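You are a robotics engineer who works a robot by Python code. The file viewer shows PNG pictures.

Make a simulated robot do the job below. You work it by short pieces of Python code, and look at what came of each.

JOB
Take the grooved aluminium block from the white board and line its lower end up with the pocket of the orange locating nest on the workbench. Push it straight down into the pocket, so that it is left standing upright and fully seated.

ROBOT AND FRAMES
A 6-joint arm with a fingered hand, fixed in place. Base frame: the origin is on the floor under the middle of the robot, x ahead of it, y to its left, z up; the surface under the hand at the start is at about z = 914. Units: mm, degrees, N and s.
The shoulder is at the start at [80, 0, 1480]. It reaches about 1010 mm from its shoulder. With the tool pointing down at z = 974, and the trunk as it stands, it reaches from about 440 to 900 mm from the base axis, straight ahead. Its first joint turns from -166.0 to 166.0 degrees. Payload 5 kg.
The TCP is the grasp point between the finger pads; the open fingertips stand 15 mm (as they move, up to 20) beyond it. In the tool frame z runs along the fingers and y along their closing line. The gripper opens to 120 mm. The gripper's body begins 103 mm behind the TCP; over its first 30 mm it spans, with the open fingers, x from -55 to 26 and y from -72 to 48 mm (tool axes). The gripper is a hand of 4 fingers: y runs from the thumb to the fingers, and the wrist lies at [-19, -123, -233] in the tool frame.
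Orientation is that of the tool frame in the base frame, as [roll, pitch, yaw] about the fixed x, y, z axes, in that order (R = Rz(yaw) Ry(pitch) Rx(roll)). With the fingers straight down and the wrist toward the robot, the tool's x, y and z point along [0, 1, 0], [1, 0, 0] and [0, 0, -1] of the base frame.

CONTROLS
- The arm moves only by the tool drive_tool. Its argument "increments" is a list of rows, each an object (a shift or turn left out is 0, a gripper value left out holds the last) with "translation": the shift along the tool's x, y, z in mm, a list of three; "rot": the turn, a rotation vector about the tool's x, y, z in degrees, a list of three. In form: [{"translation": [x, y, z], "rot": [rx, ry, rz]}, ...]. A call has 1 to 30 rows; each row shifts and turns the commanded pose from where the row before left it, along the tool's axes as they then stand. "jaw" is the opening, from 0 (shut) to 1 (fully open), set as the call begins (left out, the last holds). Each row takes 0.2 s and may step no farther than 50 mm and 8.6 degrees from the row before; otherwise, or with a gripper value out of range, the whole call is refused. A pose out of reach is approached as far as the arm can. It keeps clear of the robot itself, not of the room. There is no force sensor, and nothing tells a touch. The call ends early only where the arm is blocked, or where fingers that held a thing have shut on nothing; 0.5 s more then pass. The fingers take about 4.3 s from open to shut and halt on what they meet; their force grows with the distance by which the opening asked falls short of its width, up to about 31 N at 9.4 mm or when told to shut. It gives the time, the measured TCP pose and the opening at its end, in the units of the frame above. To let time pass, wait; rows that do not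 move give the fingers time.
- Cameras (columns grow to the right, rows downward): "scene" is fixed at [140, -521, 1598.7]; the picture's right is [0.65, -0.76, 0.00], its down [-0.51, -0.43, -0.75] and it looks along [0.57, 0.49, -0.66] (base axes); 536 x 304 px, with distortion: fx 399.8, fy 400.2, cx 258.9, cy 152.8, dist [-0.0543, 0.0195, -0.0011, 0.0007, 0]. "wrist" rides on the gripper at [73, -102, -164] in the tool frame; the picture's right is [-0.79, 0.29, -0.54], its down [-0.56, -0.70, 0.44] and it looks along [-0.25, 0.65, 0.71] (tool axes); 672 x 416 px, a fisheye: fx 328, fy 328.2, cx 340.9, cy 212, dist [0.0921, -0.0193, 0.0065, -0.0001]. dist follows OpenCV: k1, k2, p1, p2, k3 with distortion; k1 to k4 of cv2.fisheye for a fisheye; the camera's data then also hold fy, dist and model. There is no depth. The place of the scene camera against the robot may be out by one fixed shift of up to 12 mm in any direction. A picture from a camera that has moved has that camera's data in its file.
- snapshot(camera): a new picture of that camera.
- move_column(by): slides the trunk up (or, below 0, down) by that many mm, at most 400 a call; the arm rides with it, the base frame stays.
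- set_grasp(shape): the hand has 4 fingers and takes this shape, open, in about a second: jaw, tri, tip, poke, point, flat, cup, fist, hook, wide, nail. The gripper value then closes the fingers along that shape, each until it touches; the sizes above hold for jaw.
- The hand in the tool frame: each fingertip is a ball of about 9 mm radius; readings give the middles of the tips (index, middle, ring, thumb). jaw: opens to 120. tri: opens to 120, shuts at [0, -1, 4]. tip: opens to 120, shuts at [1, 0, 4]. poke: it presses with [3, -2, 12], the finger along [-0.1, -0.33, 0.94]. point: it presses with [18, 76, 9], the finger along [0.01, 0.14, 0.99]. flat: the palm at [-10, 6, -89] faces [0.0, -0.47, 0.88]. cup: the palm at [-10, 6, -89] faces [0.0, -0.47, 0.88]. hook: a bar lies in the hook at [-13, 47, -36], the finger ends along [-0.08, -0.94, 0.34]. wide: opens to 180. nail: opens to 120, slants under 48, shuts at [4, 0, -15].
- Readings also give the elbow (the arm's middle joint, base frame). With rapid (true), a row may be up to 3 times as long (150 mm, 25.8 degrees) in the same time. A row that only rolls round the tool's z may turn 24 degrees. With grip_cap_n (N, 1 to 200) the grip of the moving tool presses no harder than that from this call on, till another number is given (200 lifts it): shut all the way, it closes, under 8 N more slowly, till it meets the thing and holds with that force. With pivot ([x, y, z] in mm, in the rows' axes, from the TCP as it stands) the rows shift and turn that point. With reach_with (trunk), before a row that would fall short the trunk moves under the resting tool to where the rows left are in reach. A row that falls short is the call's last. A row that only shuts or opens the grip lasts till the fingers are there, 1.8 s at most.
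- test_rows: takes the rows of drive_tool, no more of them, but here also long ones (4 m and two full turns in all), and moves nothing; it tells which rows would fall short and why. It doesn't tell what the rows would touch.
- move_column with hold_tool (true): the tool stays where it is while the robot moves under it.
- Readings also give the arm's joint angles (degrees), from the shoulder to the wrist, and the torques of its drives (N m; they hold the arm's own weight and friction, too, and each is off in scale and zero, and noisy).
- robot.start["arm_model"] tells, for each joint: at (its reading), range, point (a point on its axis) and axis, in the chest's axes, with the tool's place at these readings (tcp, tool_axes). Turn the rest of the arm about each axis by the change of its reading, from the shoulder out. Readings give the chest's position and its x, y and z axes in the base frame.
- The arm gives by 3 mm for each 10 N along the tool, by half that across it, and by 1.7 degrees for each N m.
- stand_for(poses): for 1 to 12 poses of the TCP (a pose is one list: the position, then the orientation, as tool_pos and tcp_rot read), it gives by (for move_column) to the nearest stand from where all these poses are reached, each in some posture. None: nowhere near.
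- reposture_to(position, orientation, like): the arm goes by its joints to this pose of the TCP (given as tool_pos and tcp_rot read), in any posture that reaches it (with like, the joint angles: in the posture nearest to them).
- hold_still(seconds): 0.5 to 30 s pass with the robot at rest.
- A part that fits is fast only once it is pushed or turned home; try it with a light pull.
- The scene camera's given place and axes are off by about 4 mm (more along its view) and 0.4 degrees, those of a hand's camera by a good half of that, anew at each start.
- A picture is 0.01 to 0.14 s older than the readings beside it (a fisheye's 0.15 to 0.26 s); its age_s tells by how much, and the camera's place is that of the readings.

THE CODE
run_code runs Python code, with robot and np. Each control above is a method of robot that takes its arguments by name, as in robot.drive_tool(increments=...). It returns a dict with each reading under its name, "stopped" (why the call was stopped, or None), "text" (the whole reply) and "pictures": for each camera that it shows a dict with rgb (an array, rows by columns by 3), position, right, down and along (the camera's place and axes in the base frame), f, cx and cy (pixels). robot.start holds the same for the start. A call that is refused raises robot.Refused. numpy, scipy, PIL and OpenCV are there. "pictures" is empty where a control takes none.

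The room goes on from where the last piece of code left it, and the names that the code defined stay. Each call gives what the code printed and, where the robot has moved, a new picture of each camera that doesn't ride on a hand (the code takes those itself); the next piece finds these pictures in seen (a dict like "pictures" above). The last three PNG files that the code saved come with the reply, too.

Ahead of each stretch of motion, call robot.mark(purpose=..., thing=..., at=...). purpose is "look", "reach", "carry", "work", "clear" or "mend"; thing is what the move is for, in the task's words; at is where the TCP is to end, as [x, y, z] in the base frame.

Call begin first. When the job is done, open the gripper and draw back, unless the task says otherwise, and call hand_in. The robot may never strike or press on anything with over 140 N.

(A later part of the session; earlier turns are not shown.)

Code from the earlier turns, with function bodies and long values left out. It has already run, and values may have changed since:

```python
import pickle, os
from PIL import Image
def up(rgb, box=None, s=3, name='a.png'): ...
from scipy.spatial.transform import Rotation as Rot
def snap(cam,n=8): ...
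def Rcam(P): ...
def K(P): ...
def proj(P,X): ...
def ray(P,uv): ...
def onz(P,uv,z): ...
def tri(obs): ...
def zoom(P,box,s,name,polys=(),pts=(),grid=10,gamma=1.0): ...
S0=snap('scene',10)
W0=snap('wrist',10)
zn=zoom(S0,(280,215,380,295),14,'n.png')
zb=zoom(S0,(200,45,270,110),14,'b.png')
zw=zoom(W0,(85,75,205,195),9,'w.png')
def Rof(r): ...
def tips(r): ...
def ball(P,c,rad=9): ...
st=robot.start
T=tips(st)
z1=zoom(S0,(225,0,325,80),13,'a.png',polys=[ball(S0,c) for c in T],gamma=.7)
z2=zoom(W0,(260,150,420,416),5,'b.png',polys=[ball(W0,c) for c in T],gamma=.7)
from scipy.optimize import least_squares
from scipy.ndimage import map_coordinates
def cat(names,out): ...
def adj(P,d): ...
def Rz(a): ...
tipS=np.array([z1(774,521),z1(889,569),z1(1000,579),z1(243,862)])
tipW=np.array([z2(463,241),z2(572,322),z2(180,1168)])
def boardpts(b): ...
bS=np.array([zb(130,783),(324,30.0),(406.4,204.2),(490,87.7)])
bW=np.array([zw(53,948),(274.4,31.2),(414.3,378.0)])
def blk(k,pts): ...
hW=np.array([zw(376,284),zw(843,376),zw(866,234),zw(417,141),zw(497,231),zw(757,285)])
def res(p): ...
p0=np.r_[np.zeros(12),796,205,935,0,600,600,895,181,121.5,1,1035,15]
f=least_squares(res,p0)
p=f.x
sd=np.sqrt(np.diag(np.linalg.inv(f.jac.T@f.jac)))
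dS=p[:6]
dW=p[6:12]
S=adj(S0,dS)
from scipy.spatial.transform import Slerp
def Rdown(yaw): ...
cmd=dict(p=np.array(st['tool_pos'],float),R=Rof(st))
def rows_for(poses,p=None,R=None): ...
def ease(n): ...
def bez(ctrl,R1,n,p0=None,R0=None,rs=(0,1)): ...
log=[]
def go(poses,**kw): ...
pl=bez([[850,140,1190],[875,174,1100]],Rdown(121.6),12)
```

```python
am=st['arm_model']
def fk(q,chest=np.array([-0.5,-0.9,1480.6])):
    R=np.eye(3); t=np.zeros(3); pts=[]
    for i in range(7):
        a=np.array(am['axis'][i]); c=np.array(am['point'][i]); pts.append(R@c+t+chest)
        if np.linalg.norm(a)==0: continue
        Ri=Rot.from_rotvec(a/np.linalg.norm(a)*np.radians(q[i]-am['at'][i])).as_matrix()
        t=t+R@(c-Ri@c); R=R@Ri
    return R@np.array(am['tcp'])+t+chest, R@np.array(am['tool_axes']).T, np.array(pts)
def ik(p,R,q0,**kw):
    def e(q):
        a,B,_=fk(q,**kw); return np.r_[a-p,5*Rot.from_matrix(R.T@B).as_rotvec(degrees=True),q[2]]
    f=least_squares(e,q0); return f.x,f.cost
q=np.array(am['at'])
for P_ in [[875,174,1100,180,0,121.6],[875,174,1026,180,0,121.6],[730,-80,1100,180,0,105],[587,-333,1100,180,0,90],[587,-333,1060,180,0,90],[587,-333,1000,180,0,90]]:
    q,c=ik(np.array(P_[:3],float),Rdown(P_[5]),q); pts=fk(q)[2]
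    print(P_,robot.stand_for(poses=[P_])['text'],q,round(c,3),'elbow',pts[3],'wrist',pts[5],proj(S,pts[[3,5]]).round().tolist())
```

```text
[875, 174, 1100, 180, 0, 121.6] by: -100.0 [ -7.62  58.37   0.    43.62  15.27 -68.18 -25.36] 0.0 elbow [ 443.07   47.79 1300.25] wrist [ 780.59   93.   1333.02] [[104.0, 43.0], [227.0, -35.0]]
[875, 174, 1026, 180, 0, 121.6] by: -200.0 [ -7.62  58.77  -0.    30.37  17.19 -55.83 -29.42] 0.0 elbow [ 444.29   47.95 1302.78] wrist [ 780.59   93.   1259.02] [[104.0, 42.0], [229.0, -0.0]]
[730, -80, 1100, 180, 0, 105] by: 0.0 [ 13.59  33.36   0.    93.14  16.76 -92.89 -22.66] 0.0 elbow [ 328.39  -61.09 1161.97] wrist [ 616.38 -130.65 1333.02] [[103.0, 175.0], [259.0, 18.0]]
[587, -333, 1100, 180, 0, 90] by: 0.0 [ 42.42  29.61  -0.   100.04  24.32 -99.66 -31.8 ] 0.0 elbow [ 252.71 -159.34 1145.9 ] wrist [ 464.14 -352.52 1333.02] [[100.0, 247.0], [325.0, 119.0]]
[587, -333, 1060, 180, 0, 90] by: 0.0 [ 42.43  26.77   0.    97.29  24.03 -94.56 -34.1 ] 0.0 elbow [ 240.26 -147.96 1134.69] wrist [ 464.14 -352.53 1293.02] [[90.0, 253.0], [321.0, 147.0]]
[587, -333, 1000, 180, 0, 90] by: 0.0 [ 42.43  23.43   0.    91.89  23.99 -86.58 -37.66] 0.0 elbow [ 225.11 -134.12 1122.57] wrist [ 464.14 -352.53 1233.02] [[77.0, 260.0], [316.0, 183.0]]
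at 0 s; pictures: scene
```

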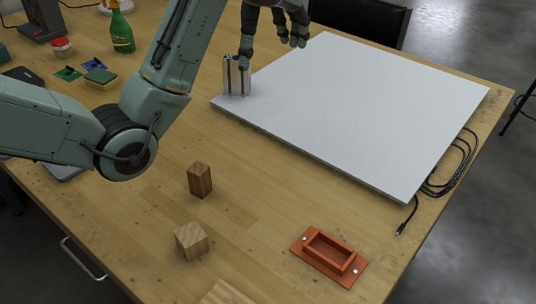

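```python
def bez(ctrl,R1,n,p0=None,R0=None,rs=(0,1)):
    p0=cmd['p'] if p0 is None else p0; R0=cmd['R'] if R0 is None else R0
    C=np.array([p0]+list(ctrl),float); sl=Slerp([0,1],Rot.from_matrix([R0,R1])); pts=[]
    for s in np.linspace(0,1,400):
        c=C.copy()
        while len(c)>1: c=c[:-1]*(1-s)+c[1:]*s
        pts.append(c[0])
    pts=np.array(pts); L=np.r_[0,np.cumsum(np.linalg.norm(np.diff(pts,axis=0),axis=1)+1e-9)]; L/=L[-1]
    return [(np.array([np.interp(s,L,pts[:,i]) for i in range(3)]),sl(np.clip((s-rs[0])/(rs[1]-rs[0]),0,1)).as_matrix()) for s in ease(n)]
tgt=[875.2,174.1,1095]
robot.mark(purpose='reach',thing='grooved aluminium block',at=[875.2,174.1,1028])
r1=go(bez([[860,150,1190],tgt],Rdown(121.6),12,rs=(0,.9)),jaw=0.6)
W1=snap('wrist',10); S1=snap('scene',6)
def boxlines(P,f,L,Wd,H):
    c=[[L,Wd],[-L,Wd],[-L,-Wd],[L,-Wd],[L,Wd]]; out=[]
    seg=lambda a,b: proj(P,f(np.linspace(a,b,12)))
    for i in range(4):
        out+=[seg(c[i]+[0],c[i+1]+[0]),seg(c[i]+[-H],c[i+1]+[-H]),seg(c[i]+[0],c[i]+[-H])]
    return out
k=p[18:23]
zw1=zoom(W1,(0,0,672,416),2,'w.png',polys=boxlines(adj(W1,dW),lambda x:blk(k,x),40,20,113),grid=50)
print({k_:v for k_,v in W1.items() if k_ not in('rgb','avg')})
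```

```text
time_s: 2.9
tool_pos: [874.0, 175.2, 1094.6]
tcp_rot: [-179.7, -0.2, 121.5]
opening: 71.0
shape: jaw
fingertips: [[8.4, 44.8, 5.0], [-13.9, 44.6, 4.7], [-35.4, 45.9, -0.4], [0.5, -46.4, 3.0]]
joint angles: [-7.6, 58.1, 0.0, 43.5, 15.3, -68.0, -25.3]
joint torques: [-2.62, 32.71, 0.68, 10.94, 0.79, 1.1, 0.28]
elbow: [442.8, 49.0, 1296.1]
joints allow a turn about the tool's z of: [70.0, -10.0]
trunk travel left (down, up): [-759.0, 81.0]
chest position: [-0.6, -0.8, 1480.6]
chest axes: [[1.0, 0.0, -0.0001], [0.0, 1.0, -0.0001], [0.0001, 0.0001, 1.0]]
stopped None | cmd [ 875.2  174.1 1095. ] [180.    0.  121.6]
{'position': array([ 750.8,  182.3, 1258.5]), 'right': array([ 0.66, -0.52,  0.54]), 'down': array([-0.31, -0.84, -0.44]), 'along': array([ 0.69,  0.13, -0.72]), 'f': 328.0, 'cx': 340.9, 'cy': 212.0, 'fy': 328.2, 'dist': array([ 0.09, -0.02,  0.01, -0.  ]), 'model': 'fisheye', 'age_s': 0.164, 'sd': np.float64(3.721424381478423)}
at 3 s; pictures: scene, w.png
```

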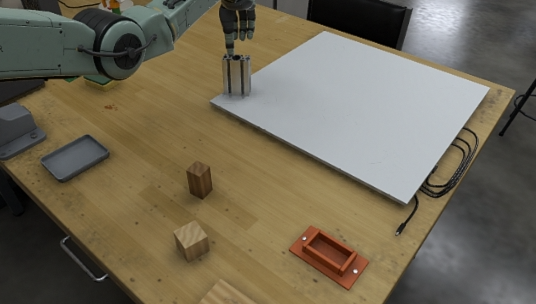

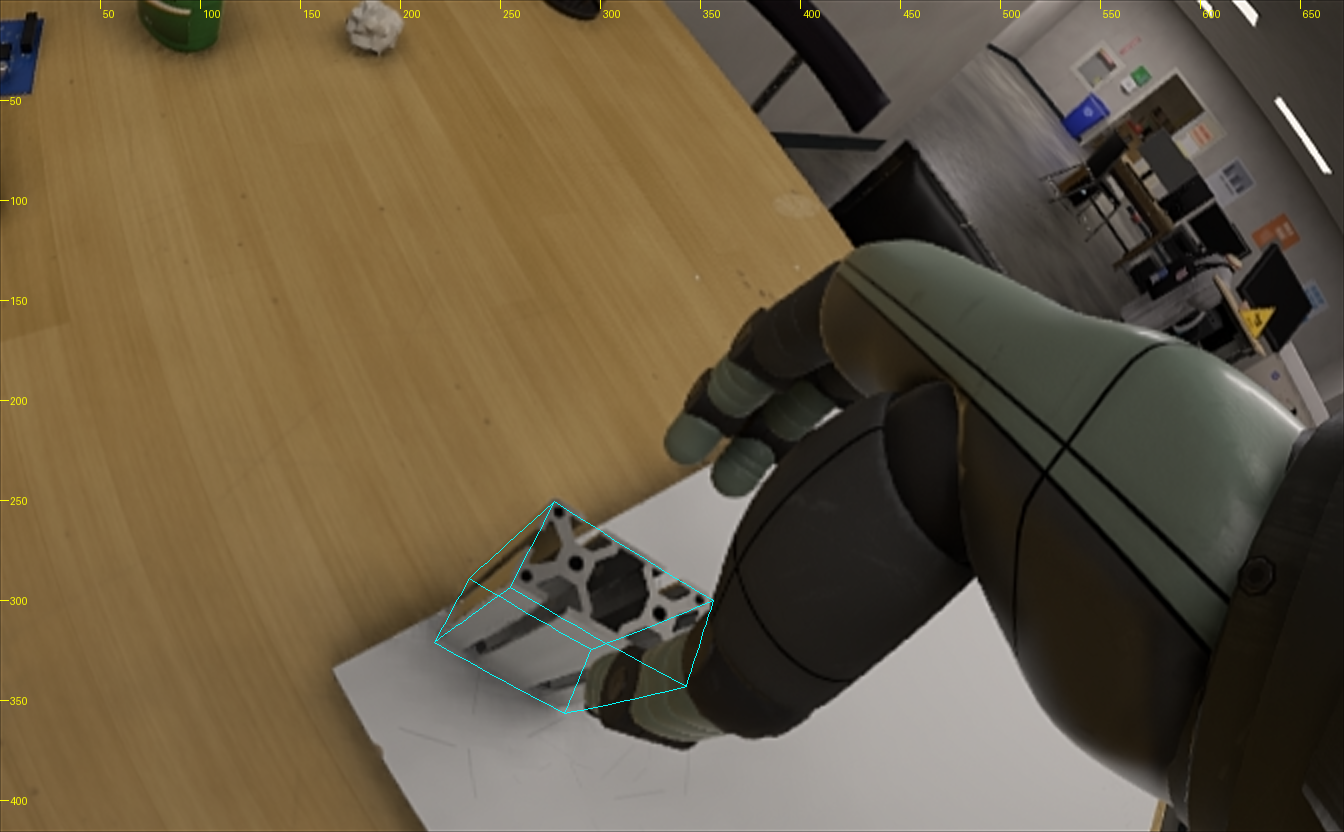

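```python
zw1=zoom(W1,(200,235,370,365),9,'w.png',gamma=.8)
zs1=zoom(S1,(200,15,270,110),12,'s.png',gamma=.8)
zc1=zoom(W1,(150,315,190,350),16,'c.png',grid=5)
```

```text
at 3 s; pictures: w.png, s.png, c.png
```

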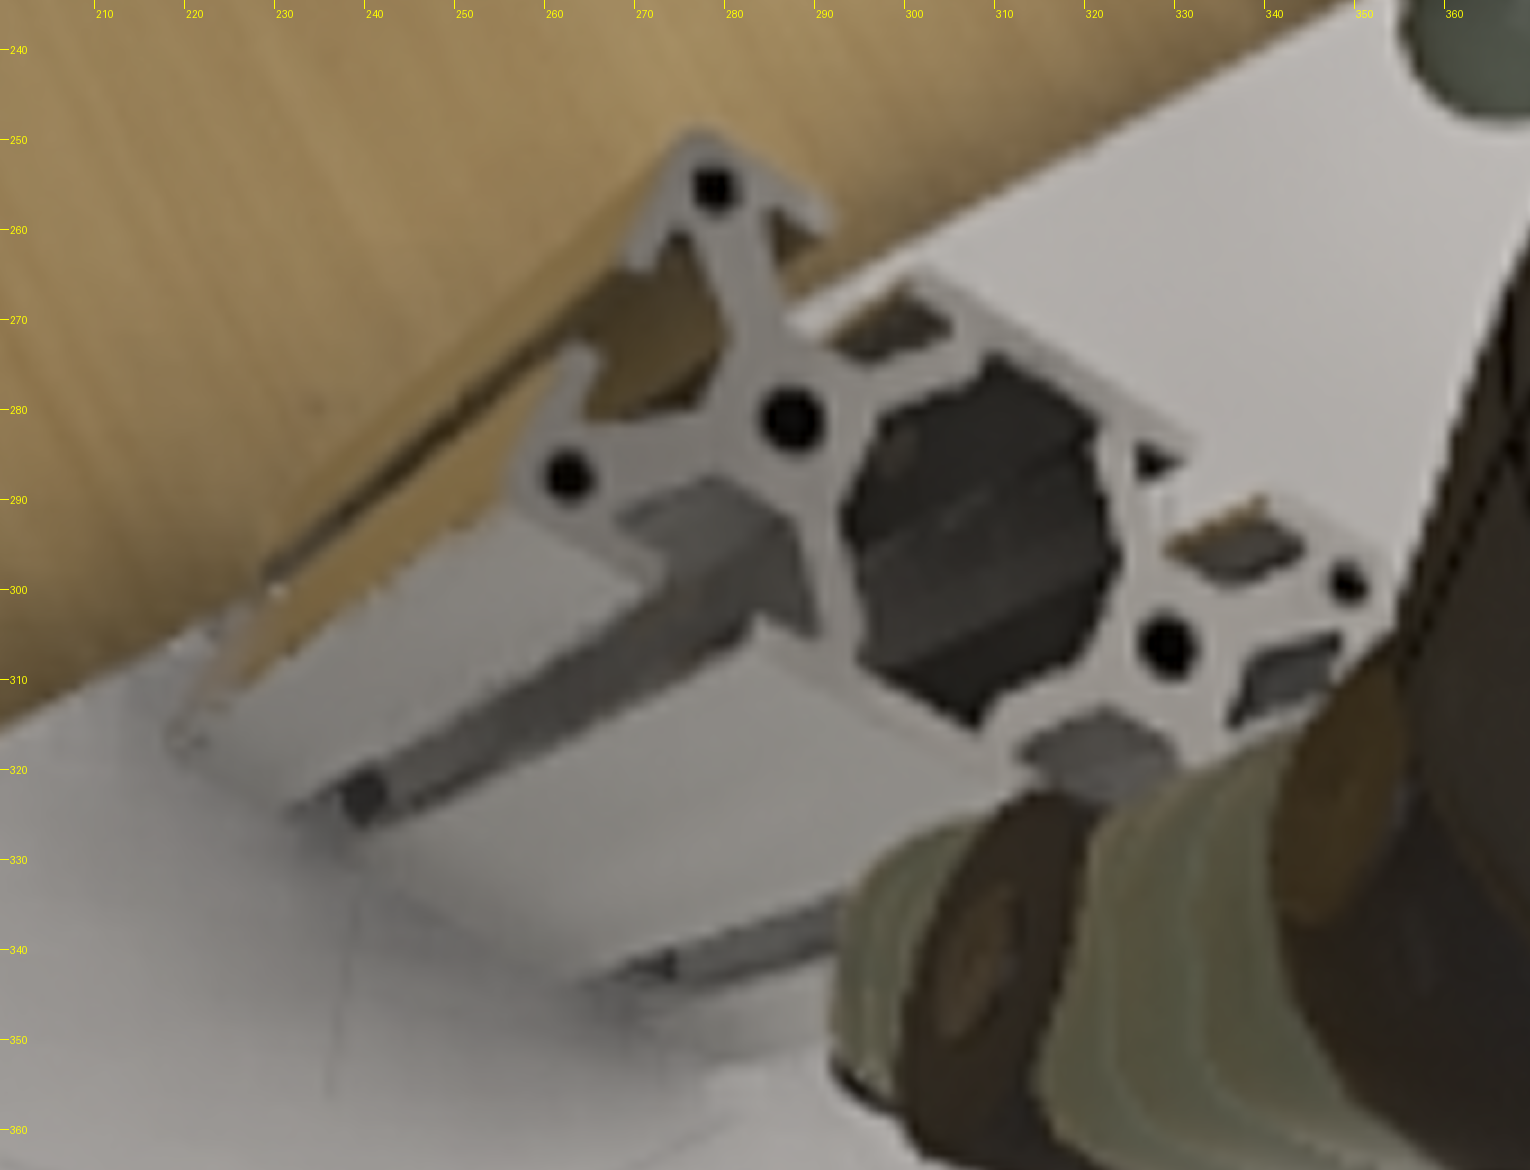

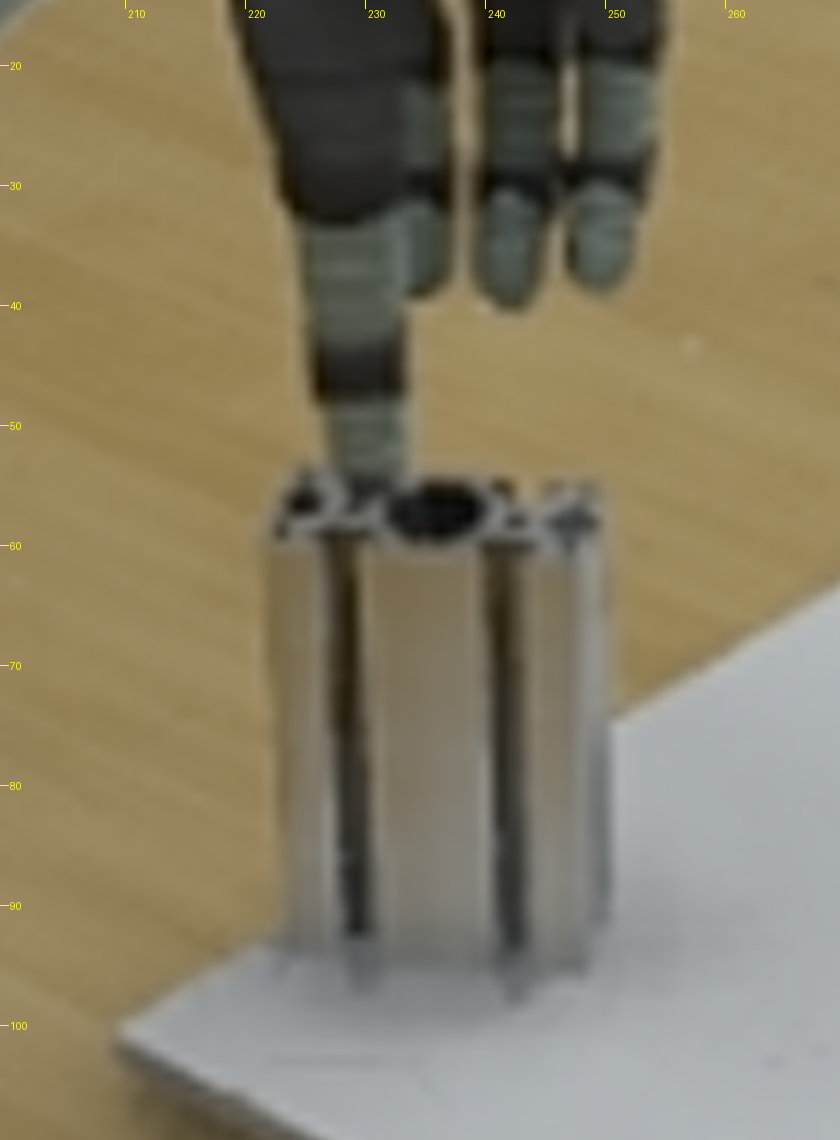

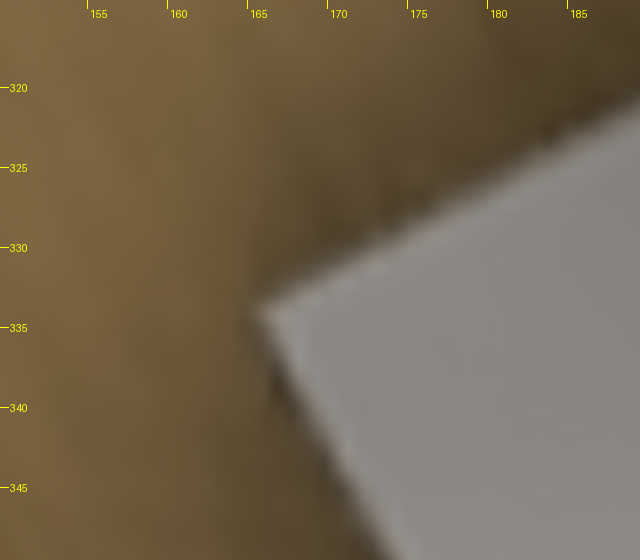

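```python
def blob(P,uv,rad=4.5,dark=True):
    g=P['avg'].mean(2); uv=np.array(uv,float)
    for _ in range(5):
        o=np.arange(-rad,rad+.01,.2); X,Y=np.meshgrid(o,o); m=X**2+Y**2<=rad**2
        v=map_coordinates(g,[uv[1]+Y,uv[0]+X],order=3)
        if not dark: v=-v
        lo=v[m].min(); hi=np.median(v[m&(X**2+Y**2>(rad-.7)**2)])
        w=np.clip((lo+.55*(hi-lo)-v)/(.2*(hi-lo)),0,1)*m
        uv=uv+[(w*X).sum()/w.sum(),(w*Y).sum()/w.sum()]
    return uv
h1=np.array([blob(W1,zw1(*a),r_) for a,r_ in [((568,476),4.2),((1348,582),4),((714,188),4),((792,419),5.2),((1167,645),5.2)]])
h0=np.array([blob(W0,a,r_) for a,r_ in zip(hW,[2.6,2.6,2.4,2.4,3.3,3.3])]); print(h0-hW)
T1=tips(r1); tipS1=np.array([zs1(510,277),zs1(599,260)])
holes=lambda e:np.array([[20+e,-e,0],[-20-e,-e,0],[-20-e,e,0],[20+e,e,0],[20,0,0],[-20,0,0]])
def res(p):
    S=adj(S0,p[:6]); W=adj(W0,p[6:12]+p[24:30]); Wb=adj(W1,p[6:12]+p[30:36]); b=p[12:18]; k=p[18:23]; e=p[23]
    pn=np.array([.3,.3,.3,.06,.06,.06])
    r=[p[:3]/8,p[3:6]/.35,p[6:9]/1.8,p[9:12]/.2,p[24:30]/pn,p[30:36]/pn]
    r+=[(proj(S,T)-tipS).ravel()/.6,(proj(W,T[[0,1,3]])-tipW).ravel()/1.,(proj(S,T1[1:3])-tipS1).ravel()/.6]
    B=boardpts(b); r+=[(proj(S,B)-bS).ravel()/.3,(proj(W,B[:3])-bW).ravel()/.3,(proj(Wb,B[0])-zc1(252,310)).ravel()/.3]
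    H=blk(k,holes(e))
    r+=[(proj(W,H)-h0).ravel()/.15,(proj(Wb,H[[0,2,3,4,5]])-h1).ravel()/.15]
    r+=[(proj(S,blk(k,[[20+e,-e,0],[0,0,0]]))-[zb(328,202),zs1(435,511)]).ravel()/.4]
    return np.concatenate(r)
f=least_squares(res,np.r_[p[:24],np.zeros(12)]); p=f.x; sd=np.sqrt(np.diag(np.linalg.inv(f.jac.T@f.jac)))
print(p,sd,f.cost,f.fun,sep='\n'); print(p[21])
dS=p[:6]; dW=p[6:12]; k=p[18:23]; S=adj(S0,dS); Hb=k[4]-p[14]
zoom(W1,(200,235,370,365),9,'w.png',gamma=.8,polys=boxlines(adj(W1,dW+p[30:36]),lambda x:blk(k,x),40,20,Hb))
zoom(W0,(85,75,205,195),9,'w0.png',gamma=.8,polys=boxlines(adj(W0,dW+p[24:30]),lambda x:blk(k,x),40,20,Hb))
zoom(S1,(200,15,270,110),12,'s.png',gamma=.8,polys=boxlines(S,lambda x:blk(k,x),40,20,Hb)+[ball(S,c,8) for c in T1]);
```

```text
[[ 0.03  0.09]
 [-0.06  0.07]
 [ 0.07  0.2 ]
 [-0.01  0.15]
 [-0.01  0.09]
 [ 0.08  0.04]]
[   7.2    -3.34    4.44   -0.5     0.4     0.17    0.6    -0.15   -1.5    -0.05   -0.22   -0.12  792.03  205.38  933.69    0.09  609.64  610.49  879.11
  173.21  121.5     0.95 1048.09   15.03    0.01   -0.02    0.04    0.     -0.01   -0.02    0.01    0.01   -0.08   -0.01   -0.01    0.  ]
[1.83 1.66 2.8  0.1  0.11 0.11 0.56 0.64 0.8  0.12 0.1  0.1  0.82 0.77 1.34 0.12 2.84 1.75 0.92 0.6  0.16 0.   1.   0.09 0.28 0.29 0.29 0.06 0.05 0.06 0.28
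 0.29 0.29 0.06 0.06 0.06]
11.742058013721945
[ 0.9  -0.42  0.56 -1.43  1.15  0.49  0.33 -0.08 -0.83 -0.23 -1.12 -0.61  0.02 -0.06  0.13  0.07 -0.2  -0.26  0.03  0.04 -0.27 -0.14 -0.14  0.07 -0.43 -0.06
 -0.85 -0.23  0.19  1.07  0.64 -0.68 -0.1   0.33 -0.07  1.08  0.71 -0.67 -0.78 -0.84 -0.45 -0.74  0.1   0.35 -0.1   0.33  0.   -0.3   0.27  0.27 -0.33 -0.39
  0.96  0.98  0.33 -1.   -0.62  0.08 -0.    0.34  0.64  0.52 -0.94  0.2   0.23 -0.44 -0.5  -0.21  0.02 -0.35 -0.35 -0.19  0.1  -0.33  0.8   0.31 -0.48  0.21
  0.19 -0.01  0.56 -0.1   0.35  0.45]
0.9510486647188363
at 3 s; pictures: w.png, w0.png, s.png
```

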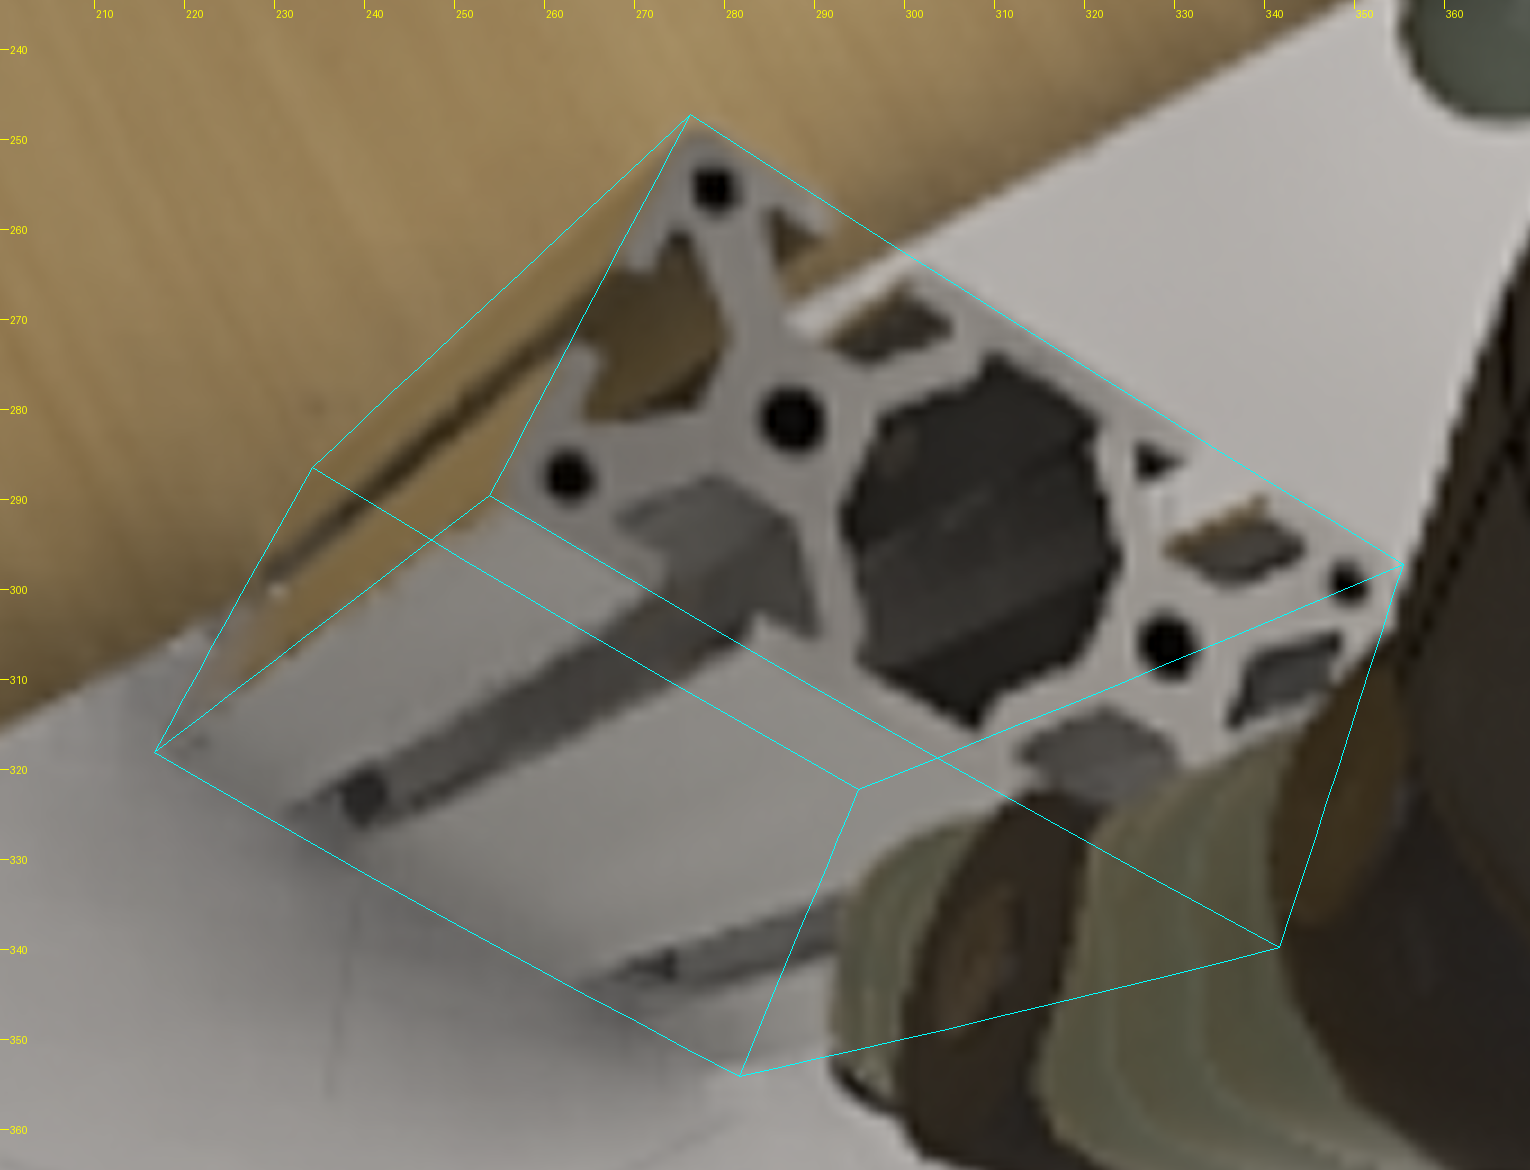

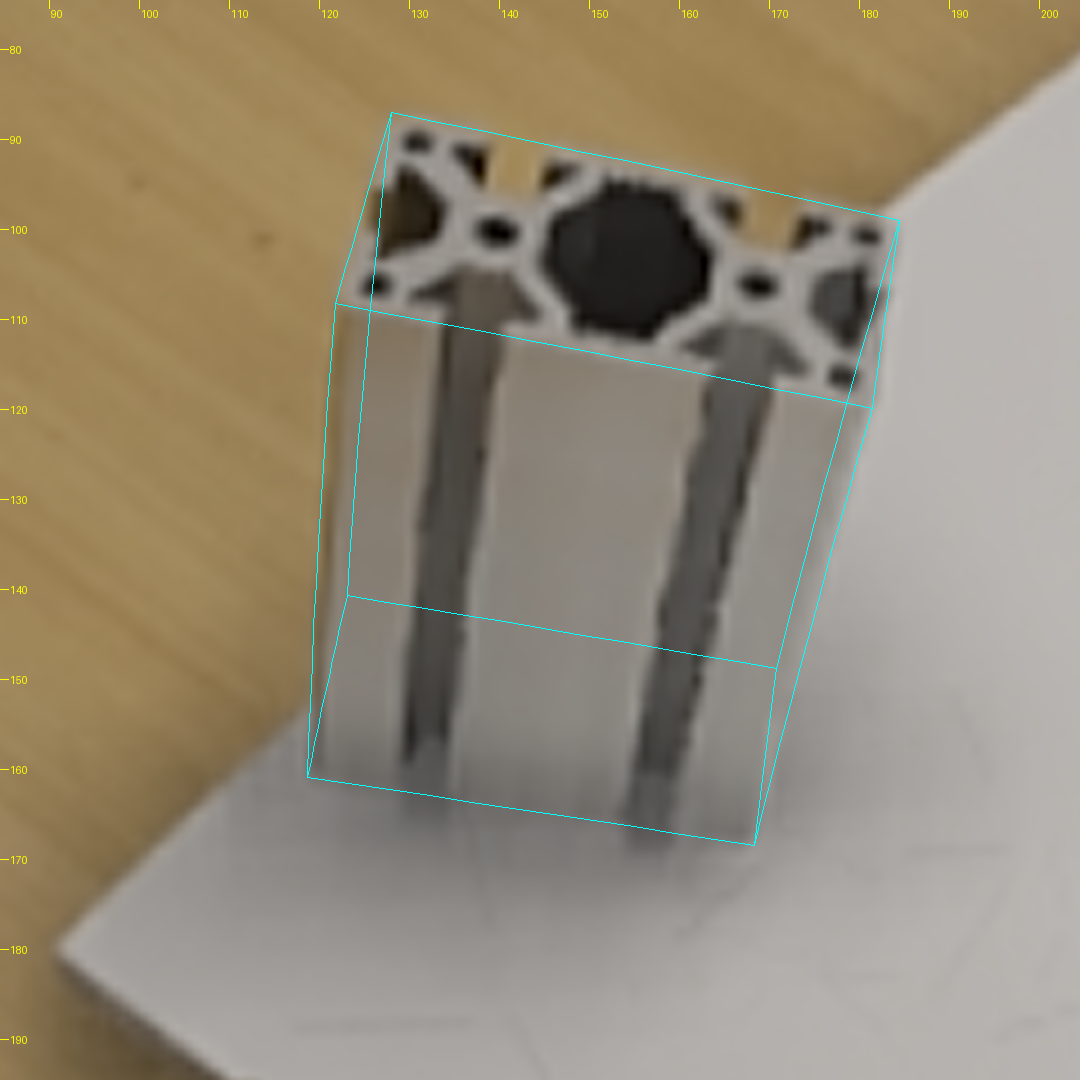

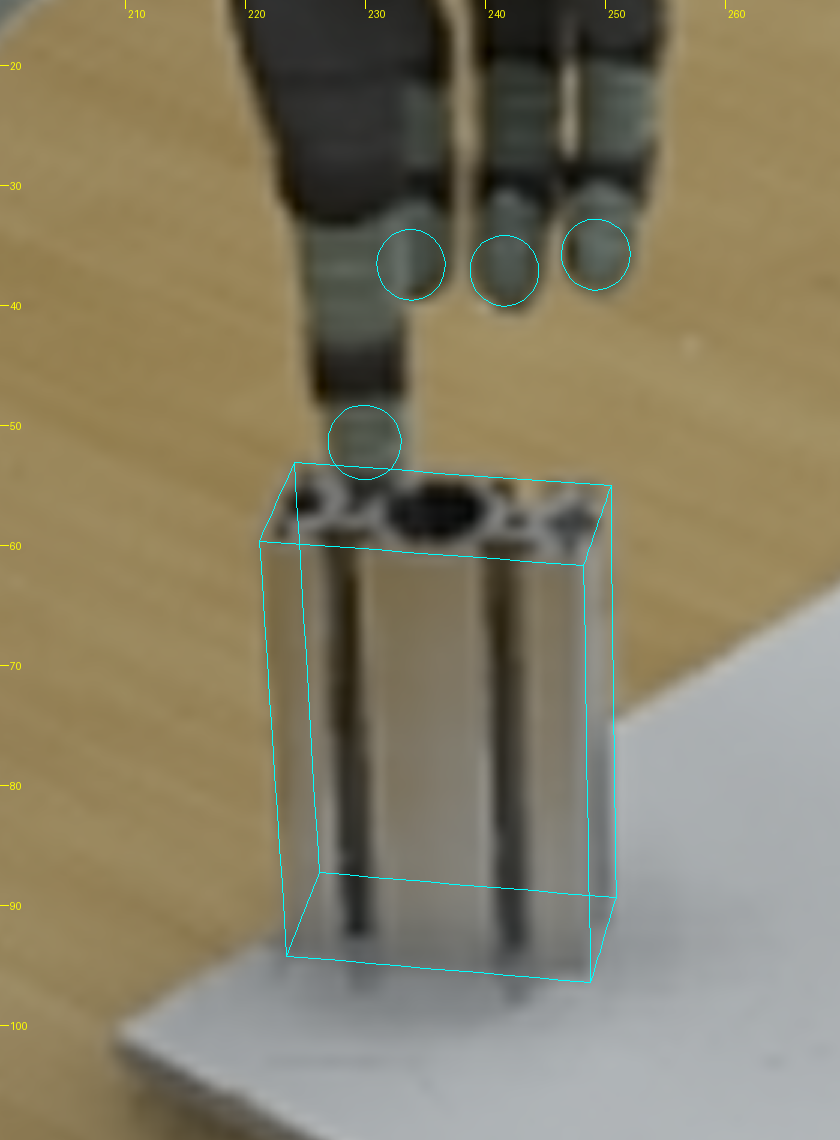

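```python
pBA=p.copy(); sc=p[21]
g=[878.3,176.0,1026.0]
robot.mark(purpose='reach',thing='grooved aluminium block',at=g)
r2=go(bez([[g[0],g[1],1070],g],Rdown(121.55),6),jaw=0.46)
W2=snap('wrist',8)
r3=go([(cmd['p'],cmd['R'])]*2,jaw=0.0)
W3=snap('wrist',10); S3=snap('scene',6)
zoom(W2,(230,200,400,370),6,'w2.png',gamma=.8,polys=boxlines(adj(W2,dW),lambda x:blk(k,x),40,20,Hb))
zoom(W3,(230,200,400,370),6,'w3.png',gamma=.8,polys=boxlines(adj(W3,dW),lambda x:blk(k,x),40,20,Hb))
zoom(S3,(200,15,270,110),10,'s.png',gamma=.8,polys=boxlines(S,lambda x:blk(k,x),40,20,Hb));
```

```text
time_s: 4.4
tool_pos: [877.4, 175.7, 1025.9]
tcp_rot: [-179.7, -0.2, 121.5]
opening: 54.6
shape: jaw
fingertips: [[8.2, 37.0, 5.4], [-13.6, 35.4, 4.7], [-35.5, 38.2, 0.7], [0.7, -38.3, 2.8]]
joint angles: [-7.7, 59.9, 0.0, 28.2, 17.3, -55.0, -29.5]
joint torques: [-2.05, 33.92, 0.59, 9.58, 0.75, 1.16, 0.12]
elbow: [446.6, 47.2, 1309.5]
joints allow a turn about the tool's z of: [60.0, 0.0]
trunk travel left (down, up): [-759.0, 81.0]
chest position: [-0.5, -0.9, 1480.6]
chest axes: [[1.0, 0.0, -0.0002], [0.0, 1.0, 0.0], [0.0002, 0.0, 1.0]]
stopped None | cmd [ 878.3  176.  1026. ] [180.     0.   121.55]
time_s: 6.5
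tool_pos: [877.1, 175.7, 1025.7]
tcp_rot: [-179.7, -0.2, 121.5]
opening: 29.3
shape: jaw
fingertips: [[6.4, 22.0, 4.6], [-15.4, 22.5, 3.6], [-36.1, 20.8, -0.5], [0.7, -28.9, 2.7]]
joint angles: [-7.7, 59.9, 0.0, 28.2, 17.4, -55.1, -29.5]
joint torques: [-1.49, 34.5, 0.6, 10.44, 0.87, 1.14, 0.13]
elbow: [446.6, 47.2, 1309.5]
joints allow a turn about the tool's z of: [60.0, 0.0]
trunk travel left (down, up): [-759.0, 81.0]
chest position: [-0.5, -0.8, 1480.6]
chest axes: [[1.0, 0.0, -0.0001], [0.0, 1.0, 0.0], [0.0001, 0.0, 1.0]]
stopped None | cmd [ 878.3  176.  1026. ] [180.     0.   121.55]
at 7 s; pictures: scene, w2.png, w3.png, s.png
```

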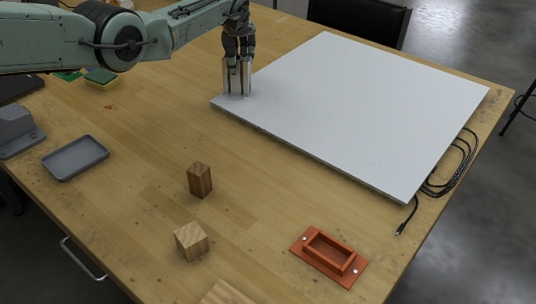

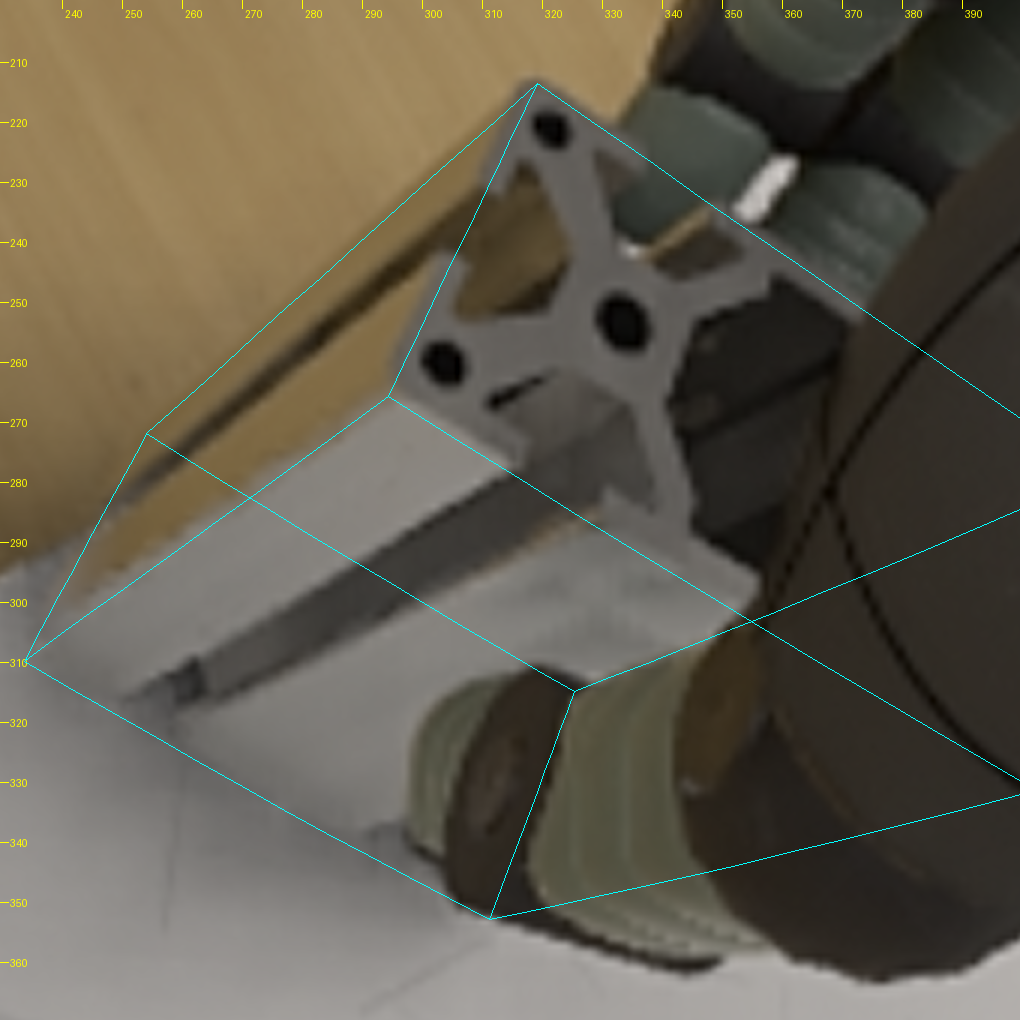

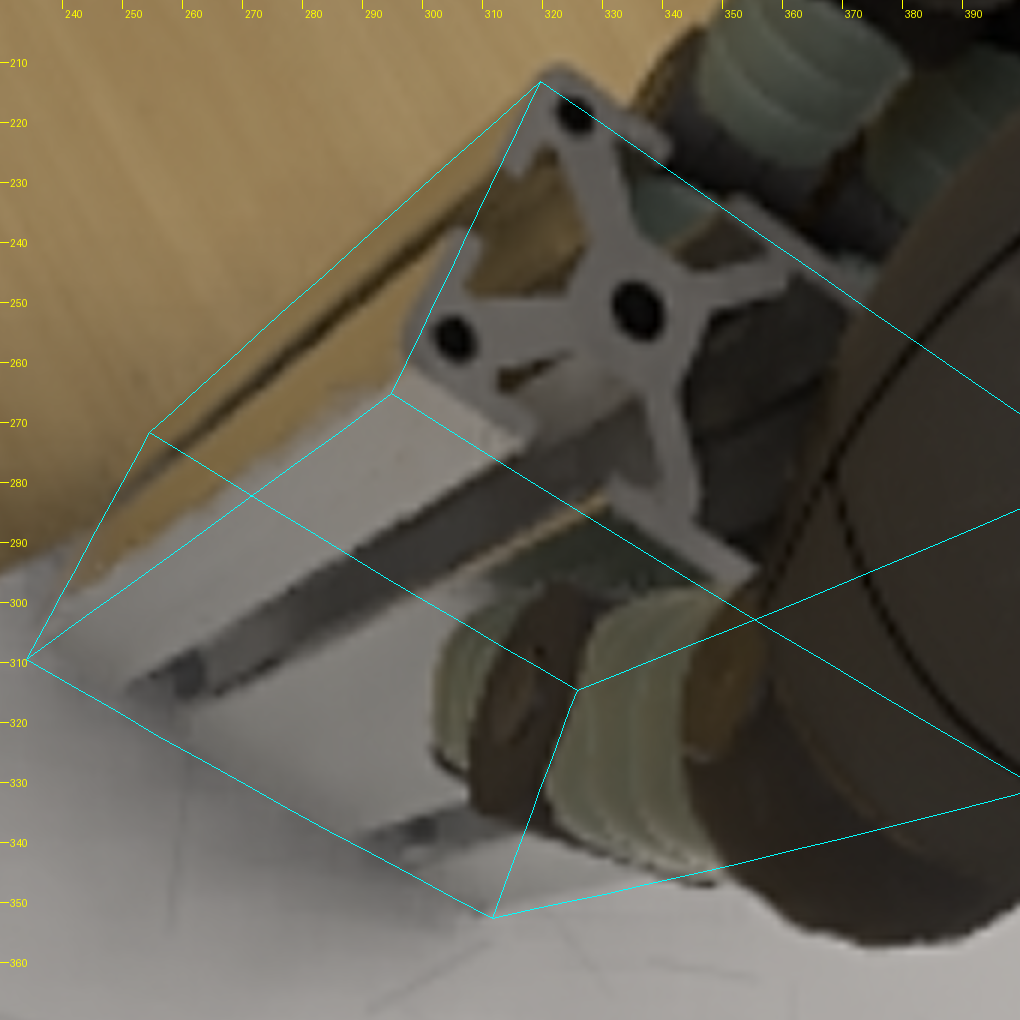

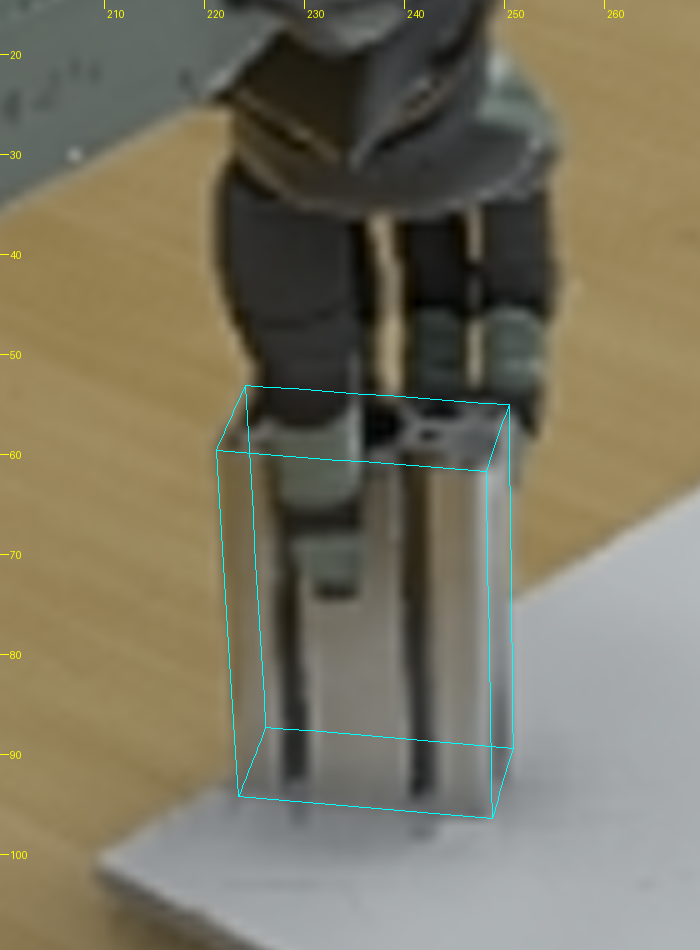

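```python
q=onz(S,[zn(125,482),zn(960,1045),zn(1252,650),zn(435,143)],918); print(q,q.mean(0))
robot.mark(purpose='carry',thing='grooved aluminium block',at=[586,-333,1010])
r4=go(bez([cmd['p']+[0,0,25],cmd['p']+[-3,-4,45]],cmd['R'],5))
W4=snap('wrist',10); S4=snap('scene',6)
zoom(W4,(230,200,400,370),6,'w3.png',gamma=.8)
zoom(S4,(200,15,270,110),10,'s.png',gamma=.8);
```

```text
[[ 543.96 -270.59  918.  ]
 [ 544.22 -408.91  918.  ]
 [ 623.14 -409.1   918.  ]
 [ 622.85 -269.98  918.  ]] [ 583.55 -339.64  918.  ]
time_s: 7.9
tool_pos: [875.1, 170.6, 1070.3]
tcp_rot: [-179.8, -0.2, 121.5]
opening: 28.4
shape: jaw
fingertips: [[6.4, 22.6, 3.2], [-13.6, 21.7, 4.1], [-36.1, 20.3, -0.2], [1.3, -27.8, 2.4]]
joint angles: [-7.4, 57.6, 0.0, 40.5, 15.9, -64.6, -26.6]
joint torques: [-2.45, 35.15, 1.57, 10.23, 1.03, 1.44, 0.22]
elbow: [438.3, 46.0, 1294.5]
joints allow a turn about the tool's z of: [70.0, -10.0]
trunk travel left (down, up): [-759.0, 81.0]
chest position: [-0.1, -0.9, 1480.6]
chest axes: [[1.0, 0.0, -0.0004], [0.0, 1.0, 0.0], [0.0004, 0.0, 1.0]]
stopped None | cmd [ 875.3  172.  1071. ] [180.     0.   121.55]
at 8 s; pictures: scene, w3.png, s.png
```

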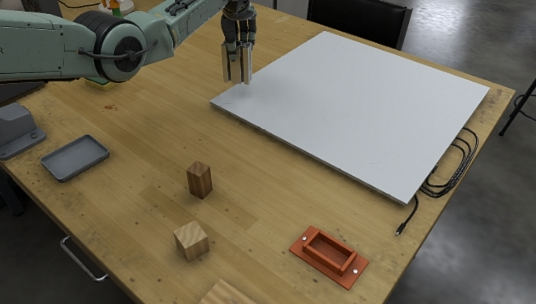

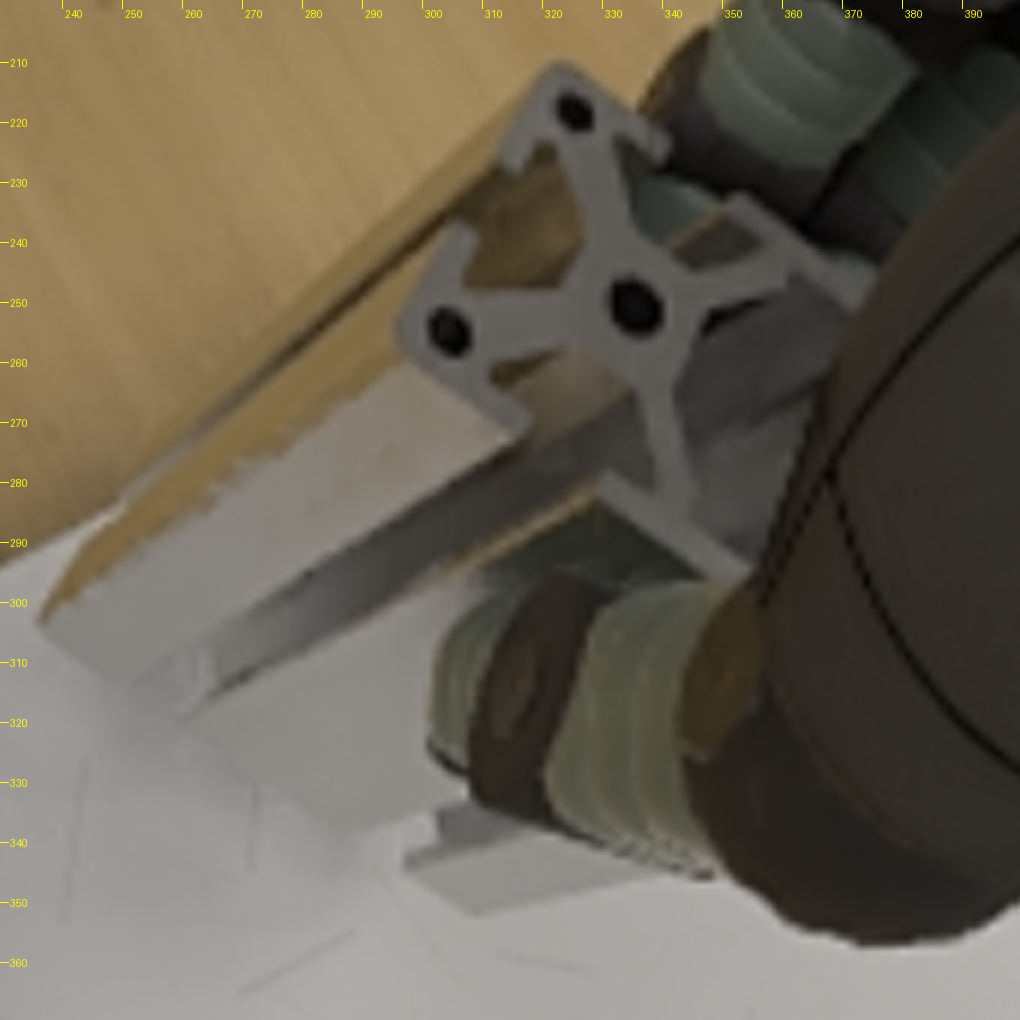

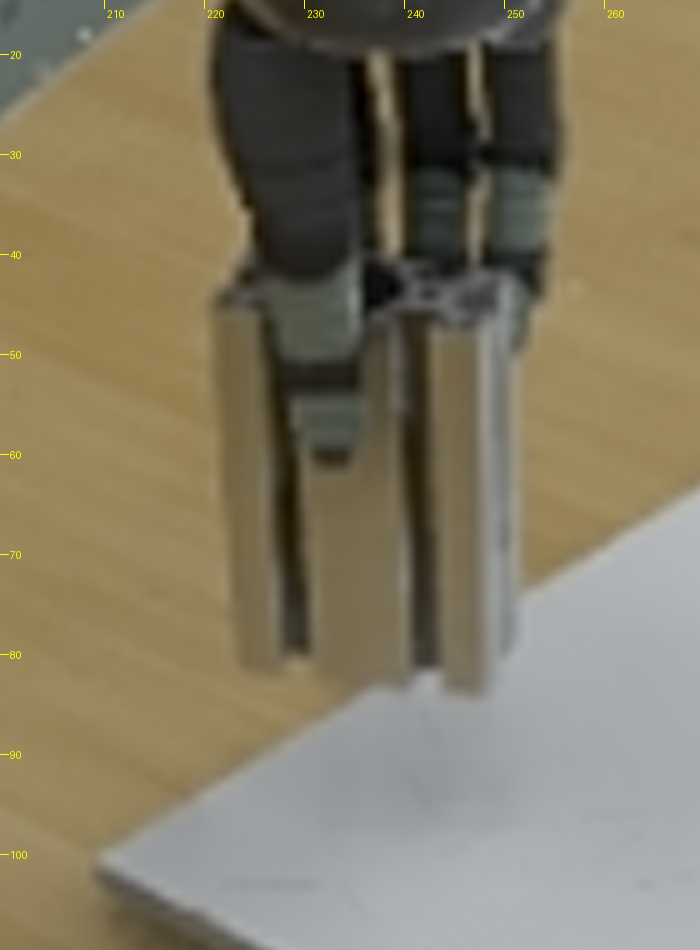

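```python
def Wtool(P,r):
    R=Rof(r); Q=dict(P); Q['position']=R.T@(P['position']-np.array(r['tool_pos'])); Q['right'],Q['down'],Q['along']=(R.T@Rcam(P)).T; return Q
for P_,r_ in ((W0,st),(W1,r1),(W2,r2),(W3,r3),(W4,r4)):
    Q=Wtool(P_,r_); print(Q['position'],Rot.from_matrix(Rcam(Q)).as_rotvec(degrees=True))
Hb=120*sc
def bpts(x,pts): return x[:3]+np.array(pts,float)@Rot.from_rotvec(x[3:6],degrees=True).as_matrix().T
H3=holes(15)[[0,3,4]]*sc
z4=zoom(W4,(230,200,400,370),6,'w3.png',gamma=.8)
h4=np.array([blob(W4,z4(*a),r_) for a,r_ in [((450,332),5.6),((575,112),5),((636,306),7)]])
Q=adj(Wtool(W4,r4),dW)
def e(x): return np.r_[(proj(Q,bpts(x,H3))-h4).ravel()/.15,(proj(Q,bpts(x,np.array([[39.2,-19.2,120],[-39.2,-19.2,120],[-24.1,-20,120]])*sc))-[z4(36,626),z4(477,917),z4(402,868)]).ravel()/.6]
f=least_squares(e,[-4,0,-22,0,0,0]); xh=f.x; print(xh,f.fun)
zoom(W4,(230,200,400,370),6,'w3.png',gamma=.8,polys=boxlines(Q,lambda a:bpts(xh,a),40*sc,20*sc,-Hb))
def tool_for(xh,bottom,yaw):
    Rb=Rdown(yaw); Rt=Rb@Rot.from_rotvec(xh[3:],degrees=True).as_matrix().T
    return np.array(bottom,float)-Rt@bpts(xh,[[0,0,Hb]])[0],Rt
for b in ([625,-322,1000],[630,-330,990],[620,-335,1000],[584,-339,955]):
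    pt,Rt=tool_for(xh,b,90.3); print(b,pt,Rot.from_matrix(Rt).as_euler('xyz',degrees=True))
    N=np.array([[564,-301,940],[564,-378,940],[604,-378,940],[604,-301,940],[584,-280,920],[584,-399,920]])
    print(proj(Q,(N-pt)@Rt).round().tolist())
print(proj(Q,bpts(xh,np.array([[40,-20,120],[-40,-20,120],[-40,20,120],[40,20,120]])*sc)))
```

```text
[  71.5 -102.4 -163.5] [-34.97  48.08 140.61]
[  71.   -102.19 -163.12] [-35.    48.17 140.51]
[  73.44 -100.82 -164.62] [-34.99  48.21 140.41]
[  73.3  -100.79 -164.72] [-34.93  48.18 140.41]
[  72.31 -101.93 -164.49] [-34.89  48.21 140.55]
[ -2.2   -0.64 -23.87  -0.51  -0.7    4.24] [ 0.02 -0.21 -0.21 -0.1   0.18  0.34  0.38  0.04  1.15 -0.42 -1.49  0.3 ]
[625, -322, 1000] [ 625.24 -319.47 1090.28] [-179.52   -0.72   94.54]
[[210.0, 365.0], [279.0, 406.0], [296.0, 370.0], [232.0, 329.0], [199.0, 336.0], [297.0, 397.0]]
[630, -330, 990] [ 630.24 -327.47 1080.28] [-179.52   -0.72   94.54]
[[201.0, 364.0], [274.0, 407.0], [292.0, 370.0], [225.0, 327.0], [191.0, 335.0], [292.0, 398.0]]
[620, -335, 1000] [ 620.24 -332.47 1090.28] [-179.52   -0.72   94.54]
[[201.0, 352.0], [270.0, 395.0], [288.0, 359.0], [224.0, 317.0], [191.0, 325.0], [289.0, 387.0]]
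[584, -339, 955] [ 584.24 -336.47 1045.28] [-179.52   -0.72   94.54]
[[229.0, 309.0], [303.0, 357.0], [320.0, 319.0], [253.0, 273.0], [217.0, 282.0], [319.0, 351.0]]
[[234.55 304.16]
 [310.13 353.38]
 [327.01 316.37]
 [257.73 268.35]]
at 8 s; pictures: w3.png
```

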